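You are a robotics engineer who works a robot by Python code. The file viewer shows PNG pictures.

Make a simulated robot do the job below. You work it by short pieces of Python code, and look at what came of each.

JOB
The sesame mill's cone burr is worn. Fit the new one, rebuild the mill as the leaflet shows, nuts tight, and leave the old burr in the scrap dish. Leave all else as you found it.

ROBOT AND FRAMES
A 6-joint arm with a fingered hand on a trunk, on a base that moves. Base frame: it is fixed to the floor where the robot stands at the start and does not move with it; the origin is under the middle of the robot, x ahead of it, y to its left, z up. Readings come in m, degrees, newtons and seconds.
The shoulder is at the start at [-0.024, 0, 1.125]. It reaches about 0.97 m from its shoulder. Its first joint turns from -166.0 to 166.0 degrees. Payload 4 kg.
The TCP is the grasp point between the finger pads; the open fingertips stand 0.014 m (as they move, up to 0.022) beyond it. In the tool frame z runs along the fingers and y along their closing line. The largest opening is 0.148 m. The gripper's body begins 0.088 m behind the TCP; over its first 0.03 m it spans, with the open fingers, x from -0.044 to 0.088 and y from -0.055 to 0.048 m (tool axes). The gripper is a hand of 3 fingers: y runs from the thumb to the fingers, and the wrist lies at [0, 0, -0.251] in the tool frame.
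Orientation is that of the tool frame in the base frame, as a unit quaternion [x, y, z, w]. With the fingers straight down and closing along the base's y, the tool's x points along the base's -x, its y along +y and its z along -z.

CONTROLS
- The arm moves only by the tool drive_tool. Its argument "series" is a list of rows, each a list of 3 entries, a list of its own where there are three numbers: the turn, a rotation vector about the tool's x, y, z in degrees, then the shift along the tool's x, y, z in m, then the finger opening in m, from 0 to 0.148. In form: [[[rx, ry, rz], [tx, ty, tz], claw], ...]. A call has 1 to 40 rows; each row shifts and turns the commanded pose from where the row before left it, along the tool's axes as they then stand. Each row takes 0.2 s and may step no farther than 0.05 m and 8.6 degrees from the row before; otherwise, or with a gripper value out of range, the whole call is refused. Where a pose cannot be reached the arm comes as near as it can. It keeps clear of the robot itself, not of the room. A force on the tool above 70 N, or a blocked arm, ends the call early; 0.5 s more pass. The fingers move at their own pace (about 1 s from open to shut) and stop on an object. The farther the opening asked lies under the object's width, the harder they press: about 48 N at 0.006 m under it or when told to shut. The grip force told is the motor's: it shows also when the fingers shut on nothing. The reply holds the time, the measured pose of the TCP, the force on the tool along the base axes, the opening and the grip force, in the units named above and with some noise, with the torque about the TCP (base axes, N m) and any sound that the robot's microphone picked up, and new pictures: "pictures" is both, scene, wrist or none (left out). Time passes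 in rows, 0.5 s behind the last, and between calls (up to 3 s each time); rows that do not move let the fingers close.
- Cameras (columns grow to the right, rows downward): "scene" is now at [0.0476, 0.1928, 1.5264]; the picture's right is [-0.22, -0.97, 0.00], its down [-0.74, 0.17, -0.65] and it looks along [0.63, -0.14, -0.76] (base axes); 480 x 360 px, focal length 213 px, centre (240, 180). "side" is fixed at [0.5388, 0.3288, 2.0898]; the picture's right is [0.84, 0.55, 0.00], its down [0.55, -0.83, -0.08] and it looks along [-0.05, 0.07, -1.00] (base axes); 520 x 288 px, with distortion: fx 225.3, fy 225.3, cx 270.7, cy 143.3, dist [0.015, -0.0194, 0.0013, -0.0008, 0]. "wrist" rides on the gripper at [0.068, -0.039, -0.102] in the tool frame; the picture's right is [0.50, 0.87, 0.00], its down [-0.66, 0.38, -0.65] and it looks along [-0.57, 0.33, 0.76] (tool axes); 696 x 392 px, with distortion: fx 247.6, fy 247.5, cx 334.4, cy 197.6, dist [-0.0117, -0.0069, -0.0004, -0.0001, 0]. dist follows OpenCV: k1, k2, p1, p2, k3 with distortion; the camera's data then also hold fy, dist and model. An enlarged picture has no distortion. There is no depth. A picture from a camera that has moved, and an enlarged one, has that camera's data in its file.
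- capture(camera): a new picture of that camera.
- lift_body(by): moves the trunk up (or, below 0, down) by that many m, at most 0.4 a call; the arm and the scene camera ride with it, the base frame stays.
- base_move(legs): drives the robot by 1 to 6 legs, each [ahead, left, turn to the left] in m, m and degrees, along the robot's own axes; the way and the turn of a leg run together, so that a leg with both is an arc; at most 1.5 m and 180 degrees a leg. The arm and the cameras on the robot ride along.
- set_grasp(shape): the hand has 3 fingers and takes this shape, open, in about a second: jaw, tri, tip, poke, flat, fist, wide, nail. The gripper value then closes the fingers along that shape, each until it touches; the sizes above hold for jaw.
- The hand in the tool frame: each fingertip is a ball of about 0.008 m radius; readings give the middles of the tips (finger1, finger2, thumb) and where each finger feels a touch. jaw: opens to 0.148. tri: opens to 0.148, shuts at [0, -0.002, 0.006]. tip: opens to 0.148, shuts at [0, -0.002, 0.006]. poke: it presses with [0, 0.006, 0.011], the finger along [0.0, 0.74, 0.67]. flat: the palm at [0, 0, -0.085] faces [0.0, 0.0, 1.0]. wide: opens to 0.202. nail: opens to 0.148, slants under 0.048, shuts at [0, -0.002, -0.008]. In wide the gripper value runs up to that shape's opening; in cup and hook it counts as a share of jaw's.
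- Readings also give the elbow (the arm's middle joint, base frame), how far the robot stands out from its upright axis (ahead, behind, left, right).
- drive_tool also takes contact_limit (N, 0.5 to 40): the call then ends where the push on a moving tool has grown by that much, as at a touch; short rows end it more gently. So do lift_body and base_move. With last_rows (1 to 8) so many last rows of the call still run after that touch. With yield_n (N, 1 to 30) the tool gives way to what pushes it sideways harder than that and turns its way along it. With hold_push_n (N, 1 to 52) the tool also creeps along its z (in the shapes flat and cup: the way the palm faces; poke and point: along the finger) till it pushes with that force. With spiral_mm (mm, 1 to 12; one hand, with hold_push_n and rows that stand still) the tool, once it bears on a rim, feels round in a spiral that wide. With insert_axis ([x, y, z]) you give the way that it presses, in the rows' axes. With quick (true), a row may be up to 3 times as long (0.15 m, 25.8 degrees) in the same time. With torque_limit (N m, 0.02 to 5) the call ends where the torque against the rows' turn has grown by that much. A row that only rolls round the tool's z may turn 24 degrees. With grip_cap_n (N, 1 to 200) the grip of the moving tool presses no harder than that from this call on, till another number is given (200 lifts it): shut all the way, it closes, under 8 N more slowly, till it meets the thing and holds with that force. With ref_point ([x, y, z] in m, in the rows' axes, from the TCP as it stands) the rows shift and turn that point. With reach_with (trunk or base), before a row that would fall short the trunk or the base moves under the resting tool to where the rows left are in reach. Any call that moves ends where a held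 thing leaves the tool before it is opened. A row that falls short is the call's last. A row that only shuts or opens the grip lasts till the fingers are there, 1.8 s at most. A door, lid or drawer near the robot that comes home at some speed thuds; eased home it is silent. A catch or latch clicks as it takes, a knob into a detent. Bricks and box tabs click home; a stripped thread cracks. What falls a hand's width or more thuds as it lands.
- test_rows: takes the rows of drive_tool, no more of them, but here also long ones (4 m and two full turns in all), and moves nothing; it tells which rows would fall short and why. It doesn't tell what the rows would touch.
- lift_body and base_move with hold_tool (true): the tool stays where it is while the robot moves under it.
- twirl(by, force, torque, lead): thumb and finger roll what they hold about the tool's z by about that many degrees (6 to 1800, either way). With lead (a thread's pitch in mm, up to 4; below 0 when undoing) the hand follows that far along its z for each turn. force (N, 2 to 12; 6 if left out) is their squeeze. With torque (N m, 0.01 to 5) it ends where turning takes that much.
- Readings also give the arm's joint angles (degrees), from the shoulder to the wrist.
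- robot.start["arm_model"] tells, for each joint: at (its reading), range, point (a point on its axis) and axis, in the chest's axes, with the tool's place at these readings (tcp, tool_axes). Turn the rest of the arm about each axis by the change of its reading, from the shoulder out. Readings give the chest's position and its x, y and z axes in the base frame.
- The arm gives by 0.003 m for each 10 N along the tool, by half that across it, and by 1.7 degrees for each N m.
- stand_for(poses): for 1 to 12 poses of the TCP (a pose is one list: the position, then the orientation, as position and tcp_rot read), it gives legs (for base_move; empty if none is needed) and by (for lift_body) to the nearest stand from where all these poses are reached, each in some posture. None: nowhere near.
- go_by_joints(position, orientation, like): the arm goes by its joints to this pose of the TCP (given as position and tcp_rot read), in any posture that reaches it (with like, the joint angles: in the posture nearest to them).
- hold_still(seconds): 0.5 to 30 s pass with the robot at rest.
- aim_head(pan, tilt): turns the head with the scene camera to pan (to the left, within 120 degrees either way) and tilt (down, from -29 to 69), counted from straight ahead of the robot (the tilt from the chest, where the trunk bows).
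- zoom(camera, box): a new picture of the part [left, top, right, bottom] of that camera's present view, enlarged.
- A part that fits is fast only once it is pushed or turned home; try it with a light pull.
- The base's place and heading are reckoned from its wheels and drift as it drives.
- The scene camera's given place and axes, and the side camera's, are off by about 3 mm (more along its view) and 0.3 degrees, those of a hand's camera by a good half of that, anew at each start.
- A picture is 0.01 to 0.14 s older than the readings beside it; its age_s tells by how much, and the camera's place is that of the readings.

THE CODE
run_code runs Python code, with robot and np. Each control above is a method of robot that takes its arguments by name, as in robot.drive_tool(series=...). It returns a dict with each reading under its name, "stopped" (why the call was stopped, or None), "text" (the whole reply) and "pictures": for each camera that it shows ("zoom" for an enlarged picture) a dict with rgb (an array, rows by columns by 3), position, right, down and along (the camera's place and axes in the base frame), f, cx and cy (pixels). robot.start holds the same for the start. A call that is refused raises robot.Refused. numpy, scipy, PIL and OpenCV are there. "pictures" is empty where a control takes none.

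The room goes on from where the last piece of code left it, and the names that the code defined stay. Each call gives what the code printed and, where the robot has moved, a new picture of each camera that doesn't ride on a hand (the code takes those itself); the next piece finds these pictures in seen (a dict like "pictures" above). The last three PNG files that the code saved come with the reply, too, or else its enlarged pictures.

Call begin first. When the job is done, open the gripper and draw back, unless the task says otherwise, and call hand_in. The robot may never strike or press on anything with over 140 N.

Request:
begin()

```text
The code runs in /workdir/runs/start0.
clock: 0.0
position: [0.3136, -0.1426, 1.0851]
tcp_rot: [0.0, 1.0, 0.001, 0.001]
contact_force: [0.0, -0.6, 0.4]
ft_torque: [-0.01, -0.01, -0.01]
gripper_width: 0.148
grip_force: 0.0
shape: jaw
fingertips: [[0.072, 0.0406, 0.0062], [-0.0713, 0.0411, 0.0066], [0.0005, -0.0823, 0.0056]]
joint angles: [24.8, -3.7, 0.0, 120.4, 3.8, 56.4, -116.7]
elbow: [0.037, -0.0089, 1.497]
trunk travel left (down, up): [-0.275, 0.042]
robot x, y, heading: [0.0034, -0.0009, -0.5]
stands out: [0.397, 0.278, 0.349, 0.26]
chest position: [-0.0539, -0.0, 1.1281]
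chest axes: [[0.9912, 0.0, -0.1322], [0.0, 1.0, 0.0], [0.1322, 0.0, 0.9912]]
head pan, tilt: [-12.8, 49.8]
at 0 s; pictures: scene, side
```

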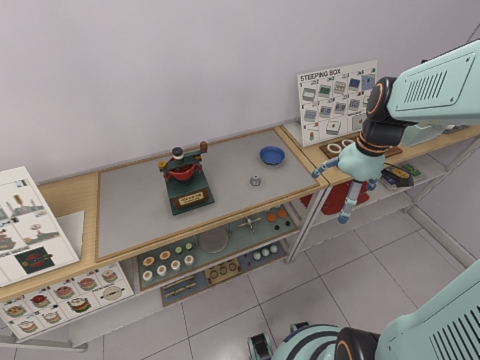

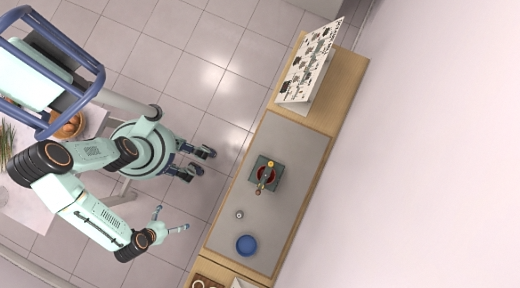

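```python
from PIL import Image
import json
print({k:v for k,v in robot.start.items() if k not in('pictures','text')})
def save(p,name,scale=1):
    im=Image.fromarray(p['rgb'].astype('uint8'))
    if scale!=1: im=im.resize((int(im.width*scale),int(im.height*scale)),Image.LANCZOS)
    im.save(name)
r=robot.zoom(camera='scene',box=[145,130,235,220]); print(r['text']); save(r['pictures']['zoom'],'a.png'); print({k:v for k,v in r['pictures']['zoom'].items() if k!='rgb'}, r['pictures']['zoom']['rgb'].shape)
r=robot.zoom(camera='side',box=[215,145,305,265]); save(r['pictures']['zoom'],'b.png')
r=robot.zoom(camera='scene',box=[0,155,110,295]); save(r['pictures']['zoom'],'c.png')
```

```text
{'stopped': None, 'clock': 0.0, 'position': [0.3136, -0.1426, 1.0851], 'tcp_rot': [0.0, 1.0, 0.001, 0.001], 'contact_force': [0.0, -0.6, 0.4], 'ft_torque': [-0.01, -0.01, -0.01], 'gripper_width': 0.148, 'grip_force': 0.0, 'shape': 'jaw', 'fingertips': [[0.072, 0.0406, 0.0062], [-0.0713, 0.0411, 0.0066], [0.0005, -0.0823, 0.0056]], 'joint angles': [24.8, -3.7, 0.0, 120.4, 3.8, 56.4, -116.7], 'elbow': [0.037, -0.0089, 1.497], 'trunk travel left (down, up)': [-0.275, 0.042], 'robot x, y, heading': [0.0034, -0.0009, -0.5], 'stands out': [0.397, 0.278, 0.349, 0.26], 'chest position': [-0.0539, -0.0, 1.1281], 'chest axes': [[0.9912, 0.0, -0.1322], [0.0, 1.0, 0.0], [0.1322, 0.0, 0.9912]], 'head pan, tilt': [-12.8, 49.8], 'arm_model': {'at': [24.8, -3.68, 0.0, 120.44, 3.81, 56.4, -116.72], 'range': [[-164.0, 164.0], [-84.0, 118.0], [0.0, 0.0], [2.0, 147.0], [-164.0, 164.0], [-115.0, 115.0], [-172.0, 172.0]], 'point': [[0.03, 0.0, -0.1675], [0.03, 0.0, 0.0], [0.0235, 0.003, 0.1121], [0.0427, -0.0059, 0.3761], [0.1478, -0.0545, 0.3602], [0.3383, -0.1425, 0.2544], [0.3476, -0.1425, 0.185]], 'axis': [[0.0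, 0.0, -1.0], [0.4195, 0.9078, 0.0], [0.0, 0.0, 0.0], [0.4195, 0.9078, 0.0], [0.8105, -0.3745, -0.4503], [0.4457, 0.8932, 0.0594], [0.1321, 0.0, -0.9912]], 'slides': [False, False, False, False, False, False, False], 'tcp': [0.3714, -0.1425, 0.0059], 'tool_axes': [[-0.9912, 0.0, -0.1321], [0.0, 1.0, 0.0], [0.1321, 0.0, -0.9912]]}}
4.00 times; it has an f, cx and cy of its own
{'position': array([0.0476, 0.1928, 1.5264]), 'right': array([-0.2221, -0.975 ,  0.    ]), 'down': array([-0.7448,  0.1697, -0.6453]), 'along': array([ 0.6292, -0.1433, -0.7639]), 'f': 850.6, 'cx': 440.0, 'cy': 200.0, 'age_s': 0.057} (360, 480, 3)
at 0 s; pictures: a.png, b.png, c.png
```

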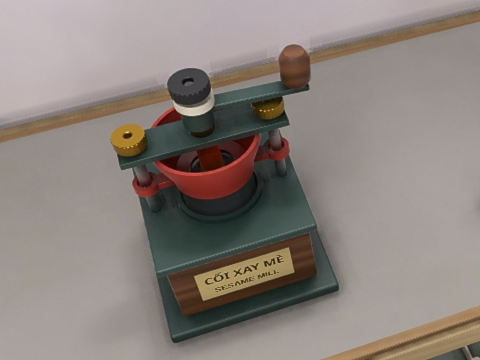

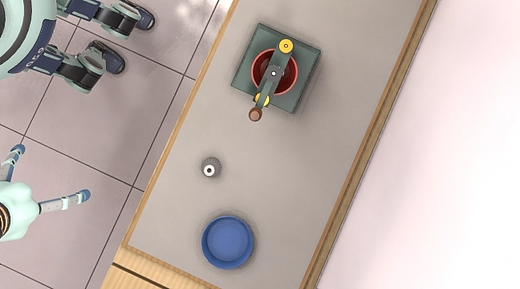

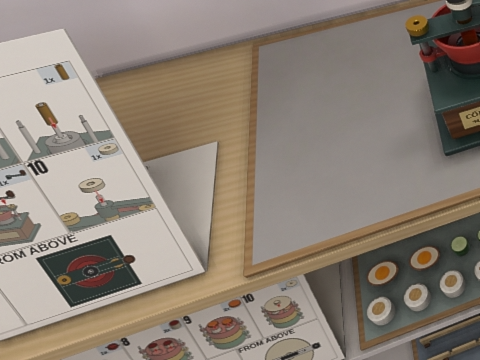

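```python
r=robot.aim_head(pan=42,tilt=40); print(r['text'])
```

```text
clock: 1.6
position: [0.3136, -0.1426, 1.0851]
tcp_rot: [0.0, 1.0, 0.001, 0.001]
contact_force: [-0.4, -0.3, -0.1]
ft_torque: [0.03, 0.03, 0.06]
gripper_width: 0.148
grip_force: 0.0
shape: jaw
fingertips: [[0.072, 0.0406, 0.0062], [-0.0713, 0.0411, 0.0066], [0.0005, -0.0823, 0.0056]]
joint angles: [24.8, -3.7, 0.0, 120.4, 3.8, 56.4, -116.7]
elbow: [0.037, -0.0089, 1.497]
trunk travel left (down, up): [-0.275, 0.042]
robot x, y, heading: [0.0034, -0.0009, -0.5]
stands out: [0.397, 0.278, 0.399, 0.26]
chest position: [-0.0539, -0.0, 1.1281]
chest axes: [[0.9912, 0.0, -0.1322], [0.0, 1.0, 0.0], [0.1322, 0.0, 0.9912]]
head pan, tilt: [42.0, 39.9]
at 2 s; pictures: scene, side
```

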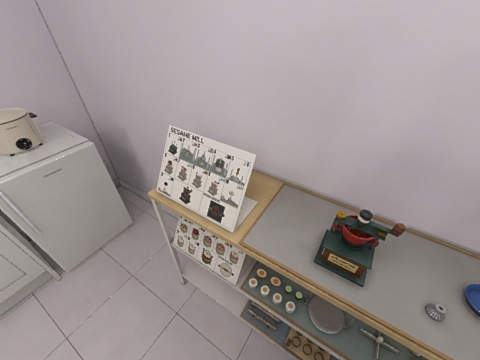

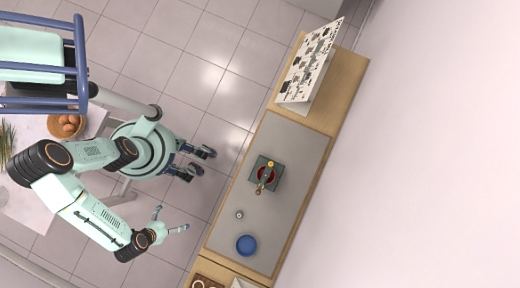

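```python
def zoom(cam,box,name,scale=2):
    r=robot.zoom(camera=cam,box=box); p=r['pictures']['zoom']; save(p,name,scale); return p
zoom('scene',[140,120,270,235],'a.png',2.5)
zoom('scene',[155,128,225,182],'b.png')
zoom('scene',[195,140,265,194],'c.png')
```

```text
at 2 s; pictures: a.png, b.png, c.png
```

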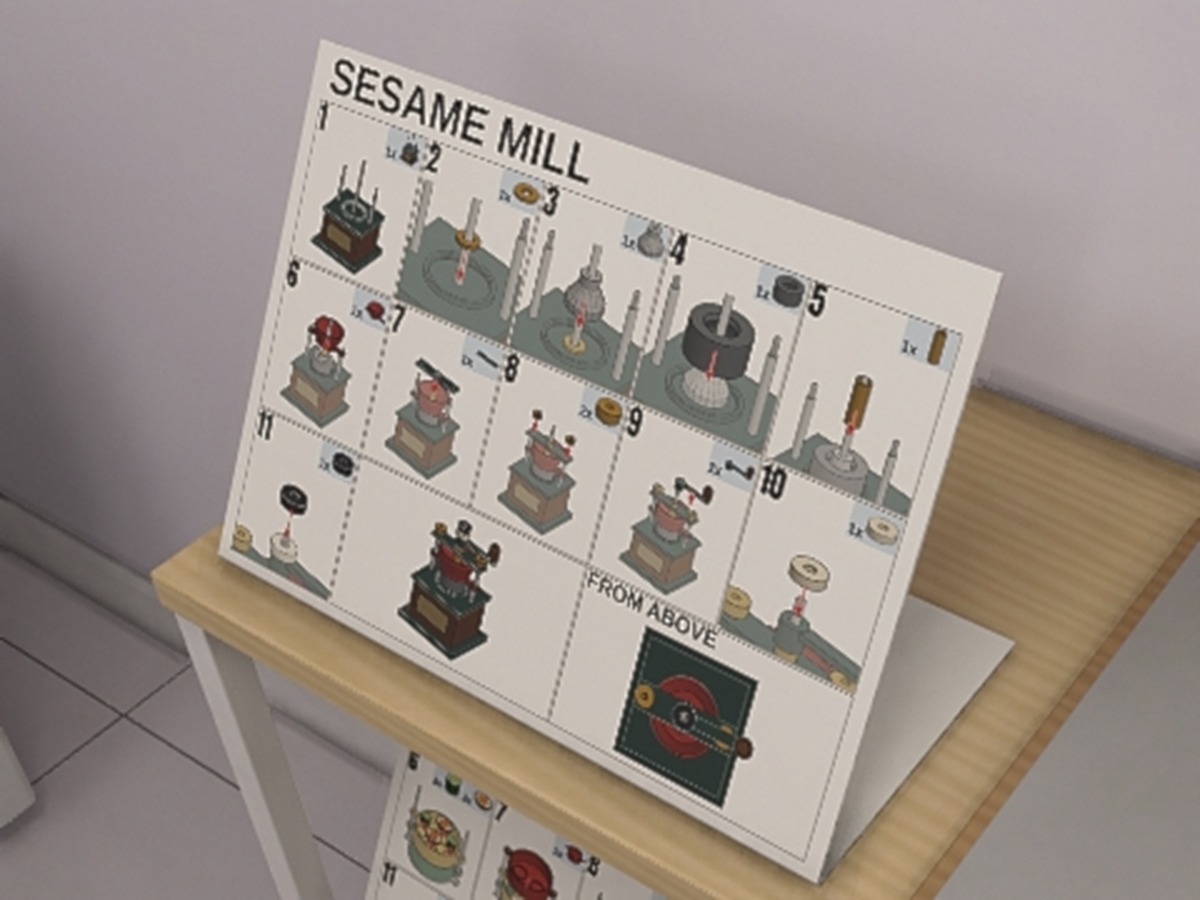

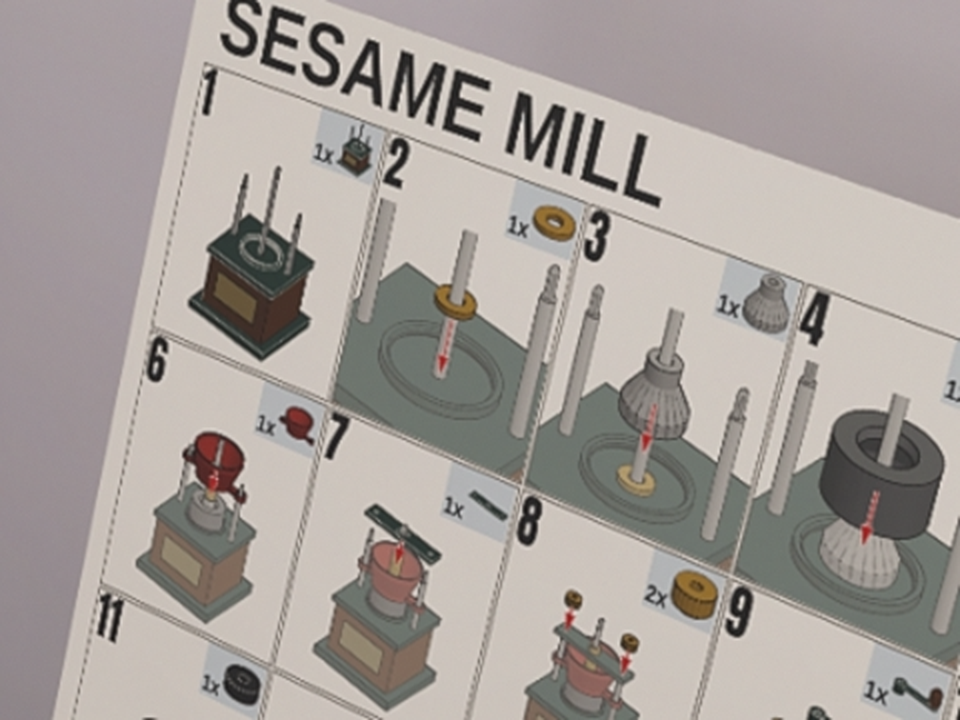

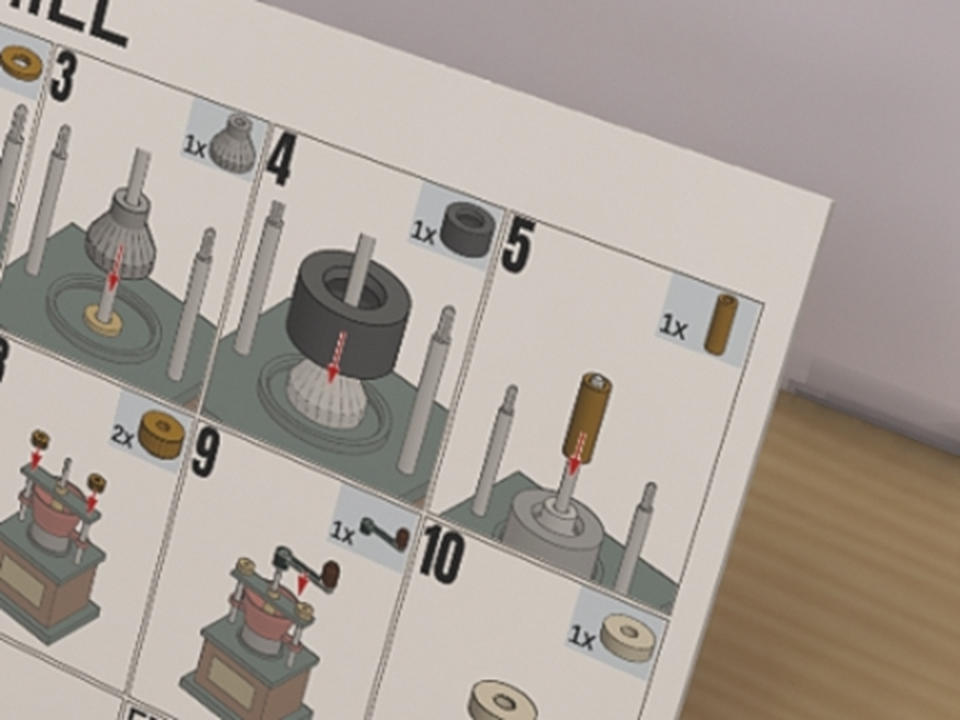

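```python
zoom('scene',[150,162,220,216],'a.png',2)
zoom('scene',[190,175,255,230],'b.png')
zoom('scene',[320,200,410,290],'c.png')
```

```text
at 2 s; pictures: a.png, b.png, c.png
```

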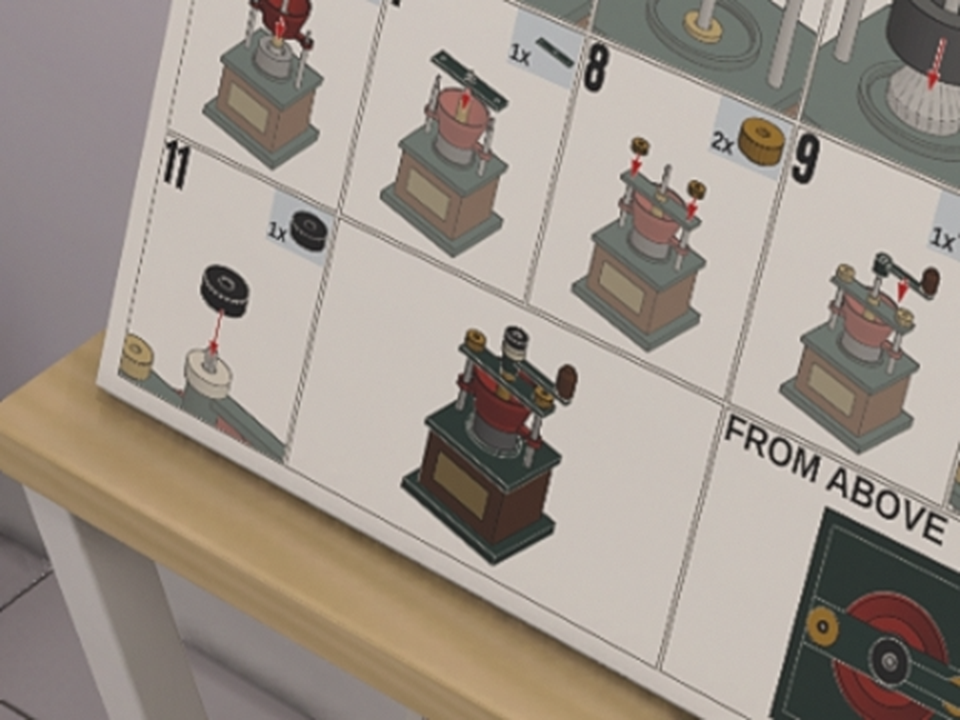

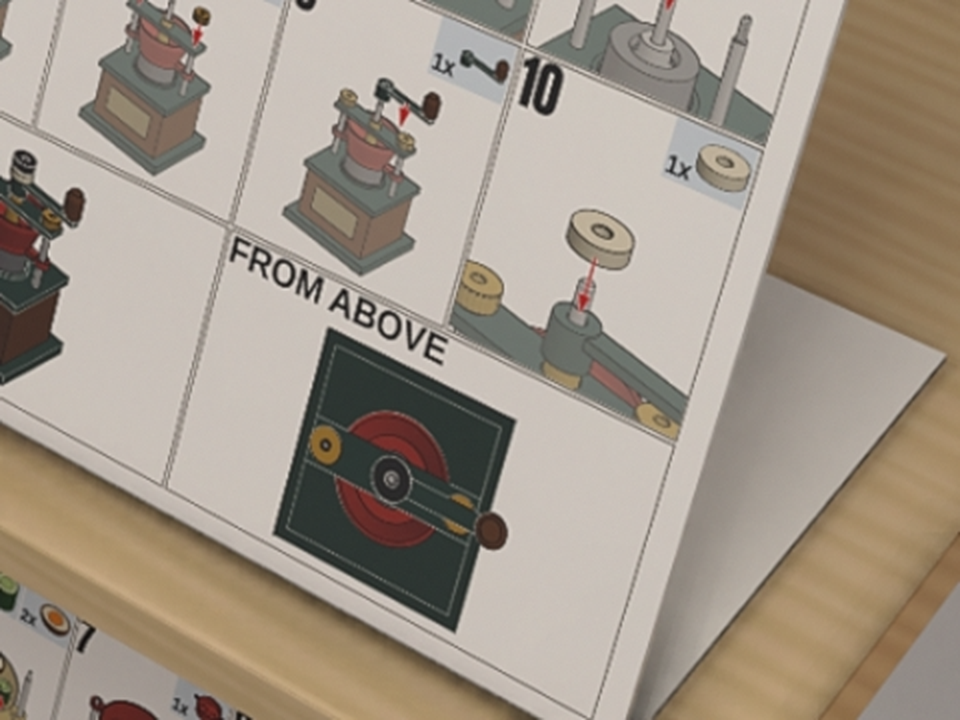

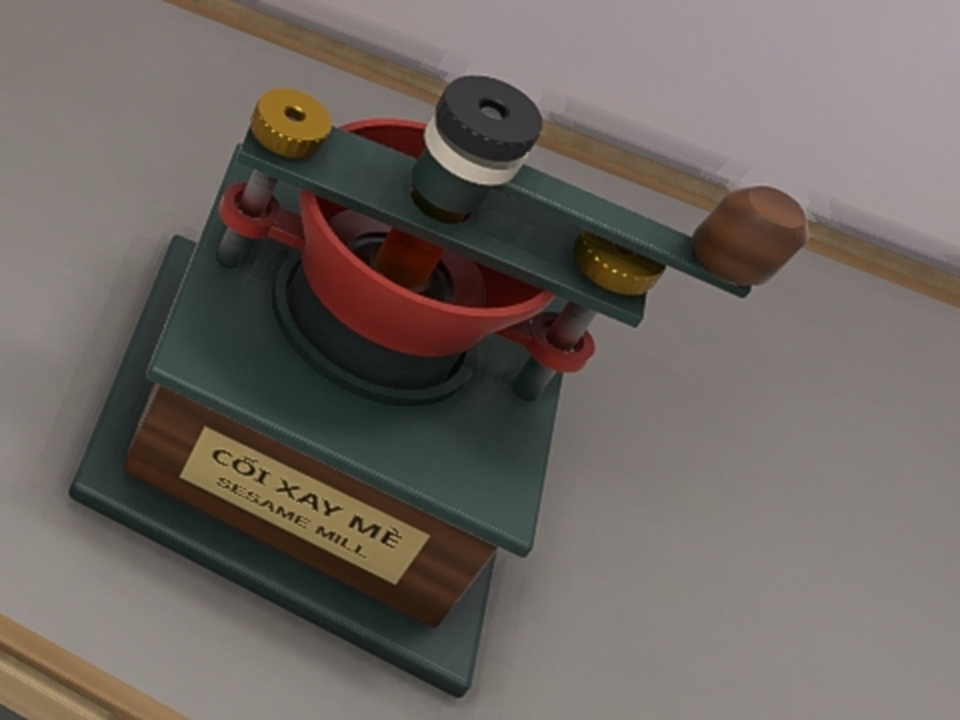

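```python
r=robot.aim_head(pan=0,tilt=48)
S1=zoom('scene',[200,120,280,210],'a.png',2)
D1=zoom('side',[240,150,290,200],'b.png',2)
print({k:v for k,v in S1.items() if k!='rgb'});print({k:v for k,v in D1.items() if k!='rgb'})
D2=zoom('side',[215,200,275,260],'c.png',2)
```

```text
{'position': array([0.0511, 0.2099, 1.5288]), 'right': array([-2.e-04, -1.e+00,  0.e+00]), 'down': array([-7.439e-01,  2.000e-04, -6.683e-01]), 'along': array([ 6.683e-01, -1.000e-04, -7.439e-01]), 'f': 850.6, 'cx': 240.0, 'cy': 240.0, 'age_s': 0.04}
{'position': array([0.5388, 0.3288, 2.0898]), 'right': array([0.8361, 0.5487, 0.    ]), 'down': array([ 0.5468, -0.8332, -0.0822]), 'along': array([-0.0451,  0.0687, -0.9966]), 'f': 1302.2, 'cx': 293.0, 'cy': -38.6, 'age_s': 0.062}
at 3 s; pictures: scene, side, a.png, b.png, c.png
```

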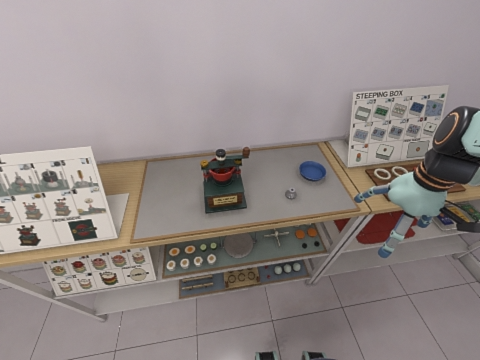

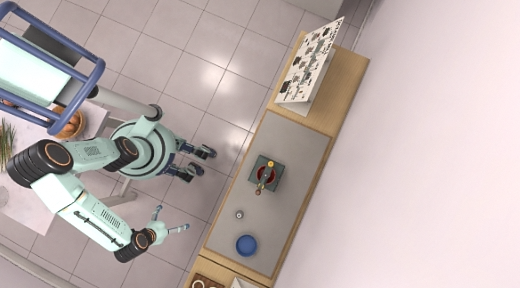

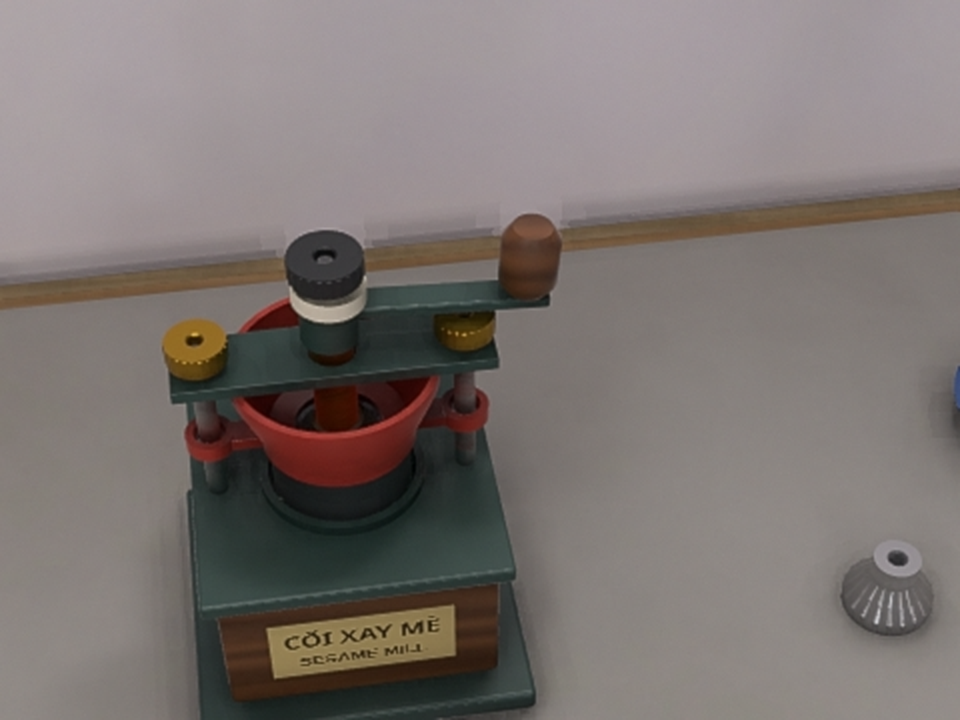

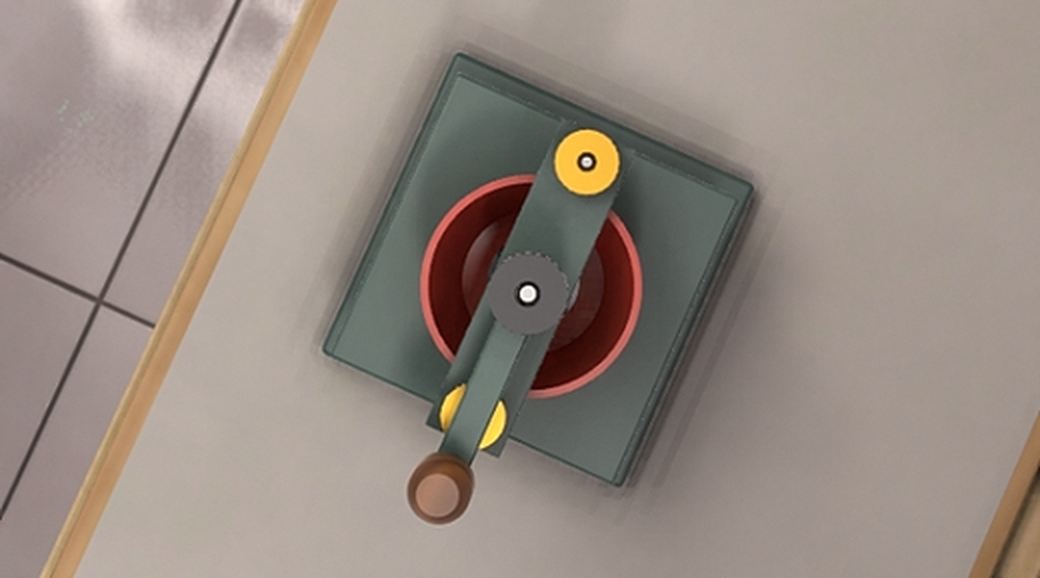

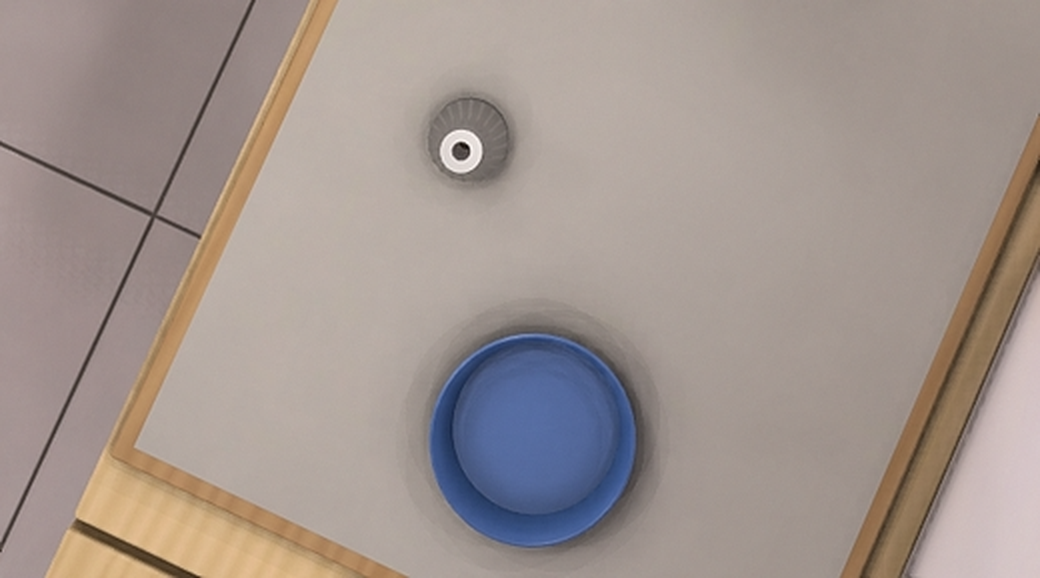

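```python
import cv2
from scipy.spatial.transform import Rotation as Rot
np.set_printoptions(precision=4,suppress=True,linewidth=150)
def ray(p,u,v,s=1):
    u=(u+0.5)/s-0.5; v=(v+0.5)/s-0.5
    if 'dist' in p and p['dist'] is not None:
        K=np.array([[p.get('fx',p['f']),0,p['cx']],[0,p.get('fy',p['f']),p['cy']],[0,0,1]])
        x,y=cv2.undistortPoints(np.array([[[u,v]]],float),K,np.array(p['dist'],float))[0,0]
    else:
        x=(u-p['cx'])/p['f']; y=(v-p['cy'])/p['f']
    d=np.array(p['along'])+x*np.array(p['right'])+y*np.array(p['down'])
    return np.array(p['position'],float),d/np.linalg.norm(d)
def tri(*rays):
    A=np.zeros((3,3));b=np.zeros(3)
    for o,d in rays:
        M=np.eye(3)-np.outer(d,d);A+=M;b+=M@o
    X=np.linalg.solve(A,b)
    return X,[round(float(np.linalg.norm(np.cross(X-o,d))),4) for o,d in rays]
def onz(p,u,v,z,s=1):
    o,d=ray(p,u,v,s); return o+d*(z-o[2])/d[2]
def proj(p,X,s=1):
    q=np.array(X)-p['position']; x=q@p['right']/(q@p['along']); y=q@p['down']/(q@p['along'])
    if 'dist' in p and p['dist'] is not None:
        k1,k2,p1,p2,k3=p['dist']; r2=x*x+y*y; c=1+k1*r2+k2*r2*r2+k3*r2**3
        x,y=x*c+2*p1*x*y+p2*(r2+2*x*x), y*c+p1*(r2+2*y*y)+2*p2*x*y
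    return np.array([(p['cx']+p['f']*x+0.5)*s-0.5,(p['cy']+p.get('fy',p['f'])*y+0.5)*s-0.5])
for n,a,b in [('black',(324,256),(527,293)),('brassL',(194,340),(587,162)),('knob',(532,225),(437,495)),('topFL',(200,607),(457,73)),('topFR',(514,571),(337,351)),('baseFR',(534,696),(322,351))]:
    print(n,*tri(ray(S1,*a,2),ray(D1,*b,2)))
print('burr',*tri(ray(S1,897,558,2),ray(D2,461,151,2)))
print(seen['side'].keys())
```

```text
black [0.5518 0.2689 1.1007] [0.001, 0.001]
brassL [0.5438 0.3223 1.0641] [0.0012, 0.0012]
knob [0.5648 0.1887 1.1052] [0.0012, 0.0012]
topFL [0.4771 0.323  0.9778] [0.0014, 0.0014]
topFR [0.4996 0.1956 0.9728] [0.0002, 0.0002]
baseFR [0.491  0.184  0.8944] [0.0018, 0.0018]
burr [0.5527 0.0147 0.9168] [0.0015, 0.0015]
dict_keys(['position', 'right', 'down', 'along', 'f', 'cx', 'cy', 'fy', 'dist', 'model', 'age_s', 'rgb'])
at 3 s; pictures: none, as the robot has not moved
```

```python
ST={'r':robot.hold_still(seconds=0.5),'w':0.148}
def upd(r): ST['r']=r; return r
def P(): return np.array(ST['r']['position'],float)
def Rm(): return Rot.from_quat(ST['r']['tcp_rot'])
def Ryaw(deg): # yaw 0: default posture (tool y = base +y)
    return Rot.from_euler('z',deg,degrees=True)*Rot.from_quat([0,1,0,0])
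def brief(r,tag=''):
    keys=['position','contact_force','ft_torque','gripper_width','grip_force']
    e=(Rot.from_quat(r['tcp_rot'])*Rot.from_quat([0,1,0,0]).inv()).as_euler('xyz',degrees=True)
    known={'stopped','clock','position','tcp_rot','contact_force','ft_torque','gripper_width','grip_force','shape','fingertips','joint angles','elbow','trunk travel left (down, up)','robot x, y, heading','stands out','chest position','chest axes','head pan, tilt','text','pictures'}
    print(tag,'t',r['clock'],*[r[k] for k in keys],'rpy',e.round(2),'STOP:' if r['stopped'] else '',r['stopped'] or '',{k:v for k,v in r.items() if k not in known} or '')
def rows_to(pos,R=None,w=None,step=0.03,rstep=8.0,n=None):
    p0=P();R0=Rm()
    if R is None: R=R0
    if w is None: w=ST['w']
    d=np.array(pos,float)-p0; rv=(R0.inv()*R).as_rotvec()
    if n is None: n=int(max(1,np.ceil(np.linalg.norm(d)/step),np.ceil(np.degrees(np.linalg.norm(rv))/rstep)))
    rows=[]
    for i in range(n):
        Ri=R0*Rot.from_rotvec(rv*i/n)
        rows.append([np.degrees(rv/n).tolist(),Ri.inv().apply(d/n).tolist(),float(w)])
    return rows
def drive(rows,tag='',quiet=False,**kw):
    r=upd(robot.drive_tool(series=rows,**kw)); ST['w']=rows[-1][2]
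    if not quiet or r['stopped']: brief(r,tag)
    return r
def go(pos,R=None,w=None,step=0.03,tag='go',quiet=False,**kw):
    return drive(rows_to(pos,R,w,step),tag,quiet,**kw)
def grip(w,n=1,**kw):
    return drive([[[0,0,0],[0,0,0],float(w)]]*n,'grip',**kw)
go([0.30,-0.10,1.25],Ryaw(0),0.06)
print(ST['r']['text'])
for yaw in (98.5,-81.5):
    q=Ryaw(yaw).as_quat().tolist()
    print(yaw,robot.stand_for(poses=[[0.55,0.27,1.25]+q,[0.55,0.27,1.0]+q,[0.55,0.5,0.89]+q,[0.66,-0.1,0.92]+q,[0.66,0.45,0.9]+q])['text'])
for uv in [(204,247),(267,111),(334,137),(272,286),(216,153),(203,170)]:
    print(uv,onz(seen['side'],*uv,0.885),onz(seen['side'],*uv,0.05))
```

```text
go t 5.3 [0.3002, -0.1005, 1.2518] [0.5, 0.2, -0.1] [0.02, 0.01, 0.0] 0.0655 18.0 rpy [ 0.   -0.11  0.  ]   {"joints allow a turn about the tool's z of": [280.0, -60.0]}
clock: 5.3
position: [0.3002, -0.1005, 1.2518]
tcp_rot: [0.0, 1.0, 0.0, 0.001]
contact_force: [0.5, 0.2, -0.1]
ft_torque: [0.02, 0.01, 0.0]
gripper_width: 0.0655
grip_force: 18.0
shape: jaw
fingertips: [[0.0343, 0.0201, 0.0061], [-0.0335, 0.0203, 0.0064], [0.0001, -0.0436, 0.0059]]
joint angles: [20.1, -14.1, 0.0, 103.0, 2.6, 83.8, -110.2]
elbow: [-0.0247, 0.0201, 1.4981]
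joints allow a turn about the tool's z of: [280.0, -60.0]
trunk travel left (down, up): [-0.275, 0.042]
robot x, y, heading: [0.0034, -0.0009, -0.5]
stands out: [0.37, 0.278, 0.335, 0.26]
chest position: [-0.0539, -0.0, 1.1281]
chest axes: [[0.9912, 0.0, -0.1322], [0.0, 1.0, 0.0], [0.1322, 0.0, 0.9912]]
head pan, tilt: [0.0, 48.1]
98.5 legs: [[0.225, 0.15, 0.0]]
by: 0.0
-81.5 legs: [[0.225, 0.15, 0.0]]
by: 0.0
(204, 247) [ 0.4911 -0.2238  0.885 ] [ 0.458  -0.6068  0.05  ]
(267, 111) [0.3709 0.548  0.885 ] [0.2546 0.6999 0.05  ]
(334, 137) [0.7501 0.6271 0.885 ] [0.8966 0.8338 0.05  ]
(272, 286) [ 0.8887 -0.1917  0.885 ] [ 1.1312 -0.5524  0.05  ]
(216, 153) [0.2686 0.2082 0.885 ] [0.0813 0.1247 0.05  ]
(203, 170) [0.2621 0.0963 0.885 ] [ 0.0703 -0.0648  0.05  ]
at 5 s; pictures: scene, side
```

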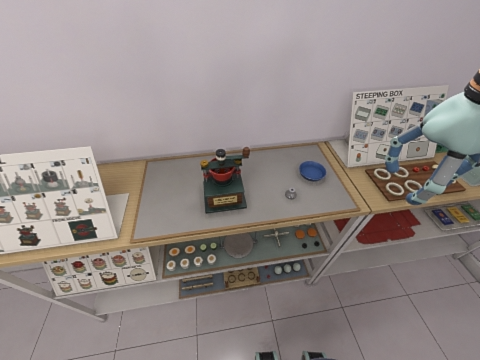

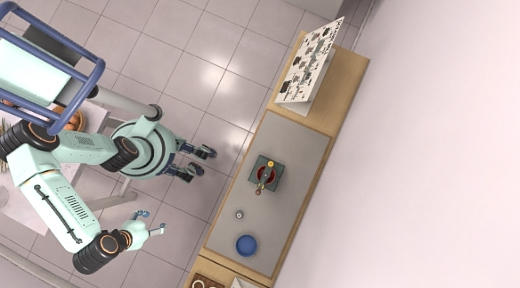

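```python
r=upd(robot.base_move(legs=[[0.17,0.14,0]])); print(r['text'])
for pos,yaw in [([0.55,0.27,1.25],-81.5),([0.55,0.27,1.0],-81.5),([0.5,0.52,0.89],-81.5),([0.66,-0.08,0.92],-81.5),([0.66,0.45,0.9],-81.5),([0.66,0.45,1.2],-81.5),([0.66,0.05,1.2],-81.5)]:
    print(pos,robot.test_rows(series=rows_to(pos,Ryaw(yaw),n=10))['text'])
```

```text
clock: 7.6
position: [0.4743, 0.0377, 1.251]
tcp_rot: [0.0, 1.0, 0.001, 0.001]
contact_force: [-0.6, 0.1, 0.2]
ft_torque: [0.01, -0.03, -0.04]
gripper_width: 0.0579
grip_force: 0.0
shape: jaw
fingertips: [[0.0324, 0.0183, 0.0059], [-0.0322, 0.0178, 0.0062], [0.0001, -0.0383, 0.0058]]
joint angles: [20.1, -14.0, 0.0, 103.1, 2.6, 83.7, -110.3]
elbow: [0.1463, 0.1567, 1.4987]
trunk travel left (down, up): [-0.275, 0.042]
robot x, y, heading: [0.1736, 0.1387, 0.2]
stands out: [0.369, 0.278, 0.334, 0.26]
chest position: [0.1172, 0.137, 1.1293]
chest axes: [[0.9913, 0.0008, -0.132], [-0.0008, 1.0, 0.0002], [0.132, -0.0001, 0.9913]]
head pan, tilt: [0.0, 48.1]
[0.55, 0.27, 1.25] every row is in reach
fingertips at the last pose, as now bent (base frame): [[0.562, 0.304, 1.243], [0.571, 0.24, 1.243], [0.511, 0.264, 1.243]]
[0.55, 0.27, 1.0] every row is in reach
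fingertips at the last pose, as now bent (base frame): [[0.561, 0.303, 0.993], [0.571, 0.24, 0.993], [0.511, 0.263, 0.993]]
[0.5, 0.52, 0.89] every row is in reach
fingertips at the last pose, as now bent (base frame): [[0.511, 0.553, 0.882], [0.52, 0.49, 0.883], [0.46, 0.513, 0.883]]
[0.66, -0.08, 0.92] every row is in reach
fingertips at the last pose, as now bent (base frame): [[0.672, -0.047, 0.914], [0.681, -0.11, 0.914], [0.621, -0.087, 0.914]]
[0.66, 0.45, 0.9] every row is in reach
fingertips at the last pose, as now bent (base frame): [[0.671, 0.483, 0.892], [0.681, 0.42, 0.892], [0.62, 0.443, 0.892]]
[0.66, 0.45, 1.2] every row is in reach
fingertips at the last pose, as now bent (base frame): [[0.671, 0.484, 1.192], [0.681, 0.42, 1.192], [0.621, 0.444, 1.192]]
[0.66, 0.05, 1.2] every row is in reach
fingertips at the last pose, as now bent (base frame): [[0.672, 0.084, 1.193], [0.682, 0.02, 1.194], [0.621, 0.044, 1.194]]
at 8 s; pictures: scene, side
```

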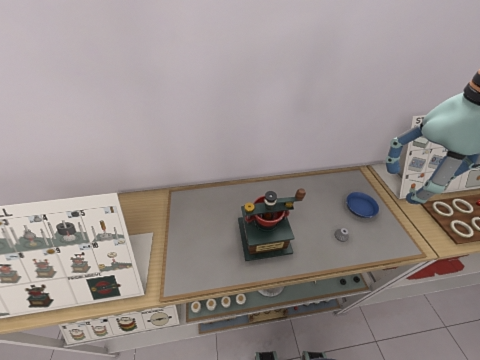

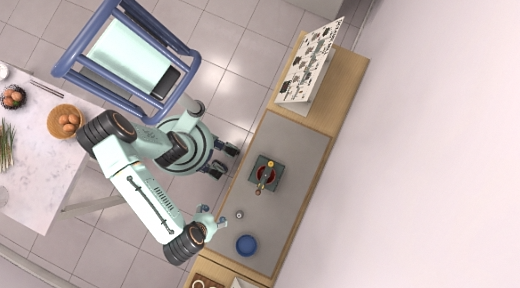

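```python
YAW=-81.5
R0=Ryaw(YAW)
go([0.55,0.27,1.20],R0,0.06)
r=upd(robot.aim_head(pan=-12,tilt=55))
print(r['text'])
def cap(cam,name=None,scale=1):
    r=robot.capture(camera=cam); p=r['pictures'][cam]
    if name: save(p,name,scale)
    return p
W=cap('wrist','a.png',2)
print({k:v for k,v in W.items() if k!='rgb'})
zoom('scene',[160,60,320,230],'b.png',2)
```

```text
go t 10.3 [0.5485, 0.2685, 1.1988] [0.5, -0.8, -0.2] [0.01, -0.01, 0.03] 0.0579 0.1 rpy [ -0.34  -0.14 -81.72]   {"joints allow a turn about the tool's z of": [160.0, -180.0]}
clock: 11.4
position: [0.5484, 0.2681, 1.1989]
tcp_rot: [0.653, 0.757, -0.003, -0.003]
contact_force: [1.3, -0.3, -0.2]
ft_torque: [0.02, -0.02, 0.02]
gripper_width: 0.0579
grip_force: 0.1
shape: jaw
fingertips: [[0.0324, 0.0183, 0.0059], [-0.0322, 0.0178, 0.0062], [0.0001, -0.0383, 0.0058]]
joint angles: [-20.2, -0.9, 0.0, 97.2, -2.6, 77.0, 12.3]
elbow: [0.2265, 0.1486, 1.49]
trunk travel left (down, up): [-0.275, 0.042]
robot x, y, heading: [0.1737, 0.1388, 0.2]
stands out: [0.43, 0.278, 0.347, 0.26]
chest position: [0.1177, 0.1373, 1.1293]
chest axes: [[0.9912, 0.0008, -0.1322], [-0.0008, 1.0, 0.0], [0.1322, 0.0001, 0.9912]]
head pan, tilt: [-12.0, 55.1]
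{'position': array([0.5003, 0.3297, 1.3026]), 'right': array([ 0.7825,  0.6226, -0.0058]), 'down': array([ 0.4756, -0.5915,  0.6511]), 'along': array([ 0.4019, -0.5123, -0.759 ]), 'f': 247.6, 'cx': 334.4, 'cy': 197.6, 'fy': 247.5, 'dist': array([-0.0117, -0.0069, -0.0004, -0.0001,  0.    ]), 'model': 'radial', 'age_s': 0.035}
at 11 s; pictures: scene, side, a.png, b.png
```

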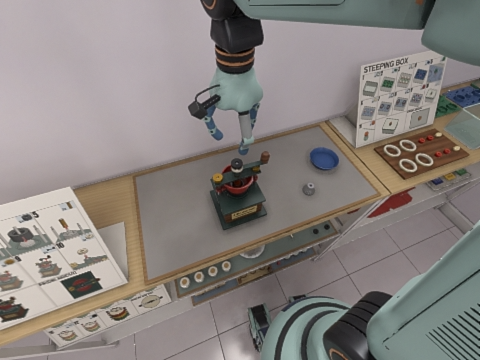

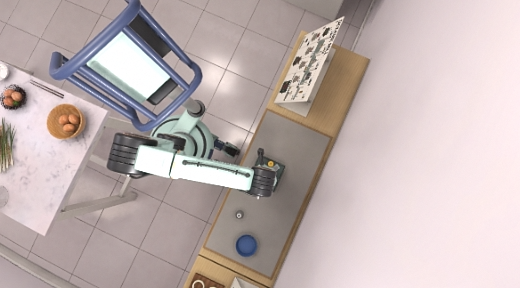

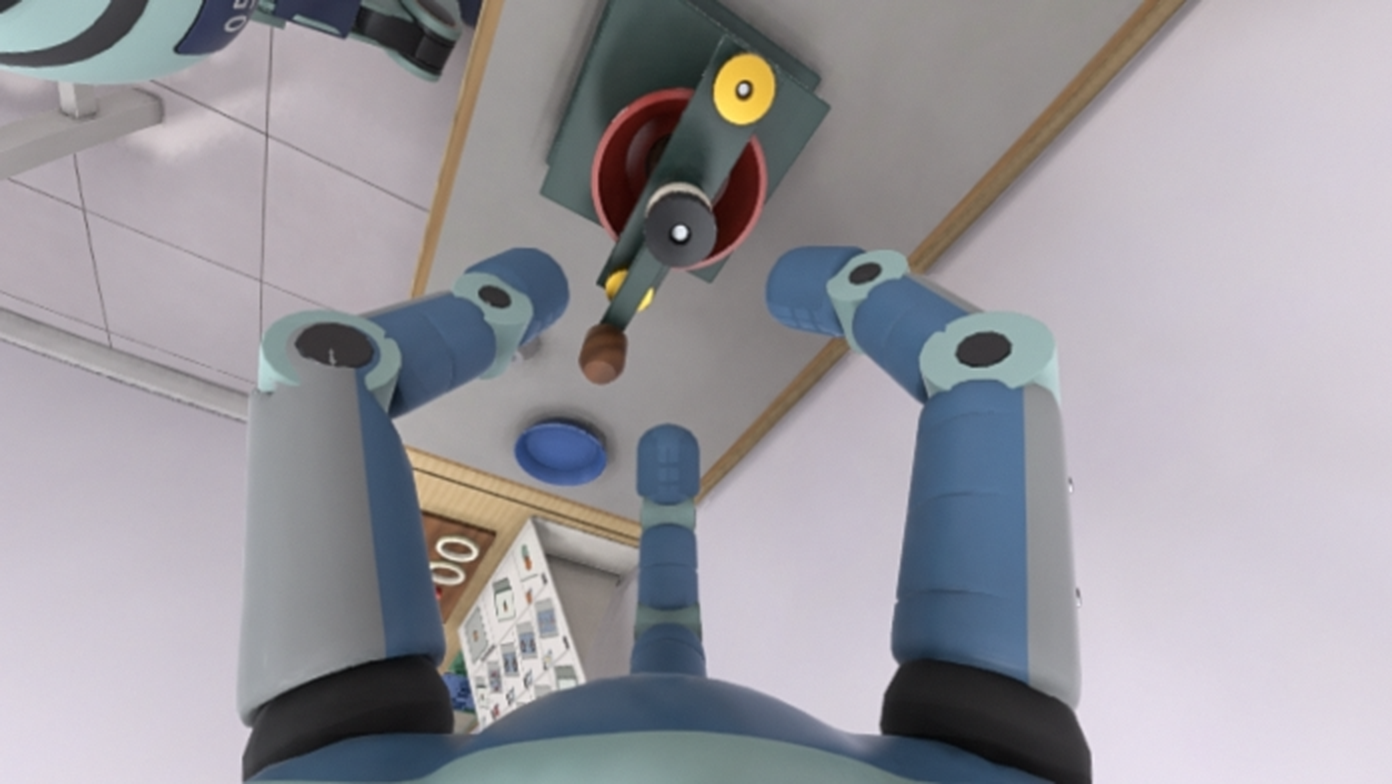

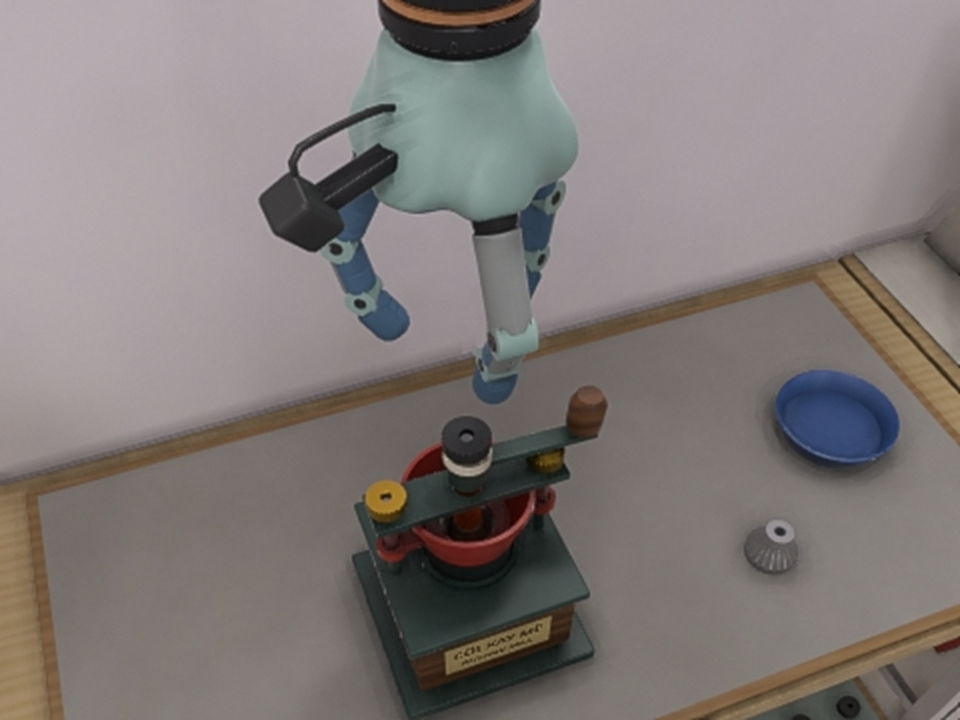

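```python
def settle(pos,R=None,w=None,tol=0.0004,it=3,step=0.03):
    R=R if R is not None else Rm()
    go(pos,R,w,step,quiet=True)
    for i in range(it):
        if ST['r']['stopped']: break
        e=np.array(pos)-P(); a=np.degrees((Rm().inv()*R).magnitude())
        if np.linalg.norm(e)<tol and a<0.25: break
        go(pos,R,w,quiet=True)
    brief(ST['r'],'at')
def zoomat(cam,X,half,name=None,scale=1):
    if cam=='wrist':
        Rt=Rm(); 
        p={'position':P()+Rt.apply(WC['pos']),'right':Rt.apply(WC['right']),'down':Rt.apply(WC['down']),'along':Rt.apply(WC['along']),'f':247.6,'cx':334.4,'cy':197.6}
        W_,H_=696,392
    else:
        p=cap(cam); H_,W_=p['rgb'].shape[:2]
    u,v=proj(p,X); dist=(np.array(X)-p['position'])@p['along']; h=half*p['f']/dist
    hw=h*W_/H_
    u=np.clip(u,hw,W_-hw); v=np.clip(v,h,H_-h)
    box=[max(0,u-hw),max(0,v-h),min(W_,u+hw),min(H_,v+h)]
    q=robot.zoom(camera=cam,box=[float(round(b)) for b in box])['pictures']['zoom']
    if name: save(q,name,scale)
    return q
Rt=Rm()
WC={'pos':Rt.inv().apply(W['position']-P()),**{k:Rt.inv().apply(W[k]) for k in('right','down','along')}}
print(WC)
V=[]
for i,yaw in enumerate([YAW+120,YAW-120,YAW]):
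    settle([0.551,0.269,1.145],Ryaw(yaw),0.08)
    V.append(zoomat('wrist',[0.551,0.269,1.07],0.075,'abc'[i]+'.png',2))
```

```text
{'pos': array([ 0.0681, -0.0394, -0.1033]), 'right': array([ 0.5011,  0.8654, -0.0012]), 'down': array([-0.6545,  0.3781, -0.6547]), 'along': array([-0.5662,  0.3288,  0.7559])}
at t 16.8 [0.55, 0.2694, 1.146] [0.8, -0.6, -0.1] [0.01, -0.02, -0.01] 0.0796 0.0 rpy [-0.1   0.4  38.07]   {"joints allow a turn about the tool's z of": [280.0, -60.0]}
at t 20.0 [0.5504, 0.2723, 1.1438] [0.5, 0.2, 0.3] [0.0, -0.02, -0.03] 0.0796 0.2 rpy [ -0.11   1.08 104.7 ]   {'out of reach, approached as far as the arm can': 'row 1 (row 1: joint 6 at its end (1 is at the shoulder); short by 0.001 m and 7.0 degrees)', "joints allow a turn about the tool's z of": [340.0, 0.0]}
at t 21.5 [0.5483, 0.2743, 1.1442] [-0.2, 0.6, -0.2] [0.0, -0.02, 0.04] 0.0796 0.0 rpy [ -0.23   1.83 106.26]   {'out of reach, approached as far as the arm can': 'row 1 (row 1: joint 6 at its end (1 is at the shoulder); short by 0.001 m and 8.0 degrees)', "joints allow a turn about the tool's z of": [340.0, 0.0]}
at 22 s; pictures: scene, side, a.png, b.png, c.png
```

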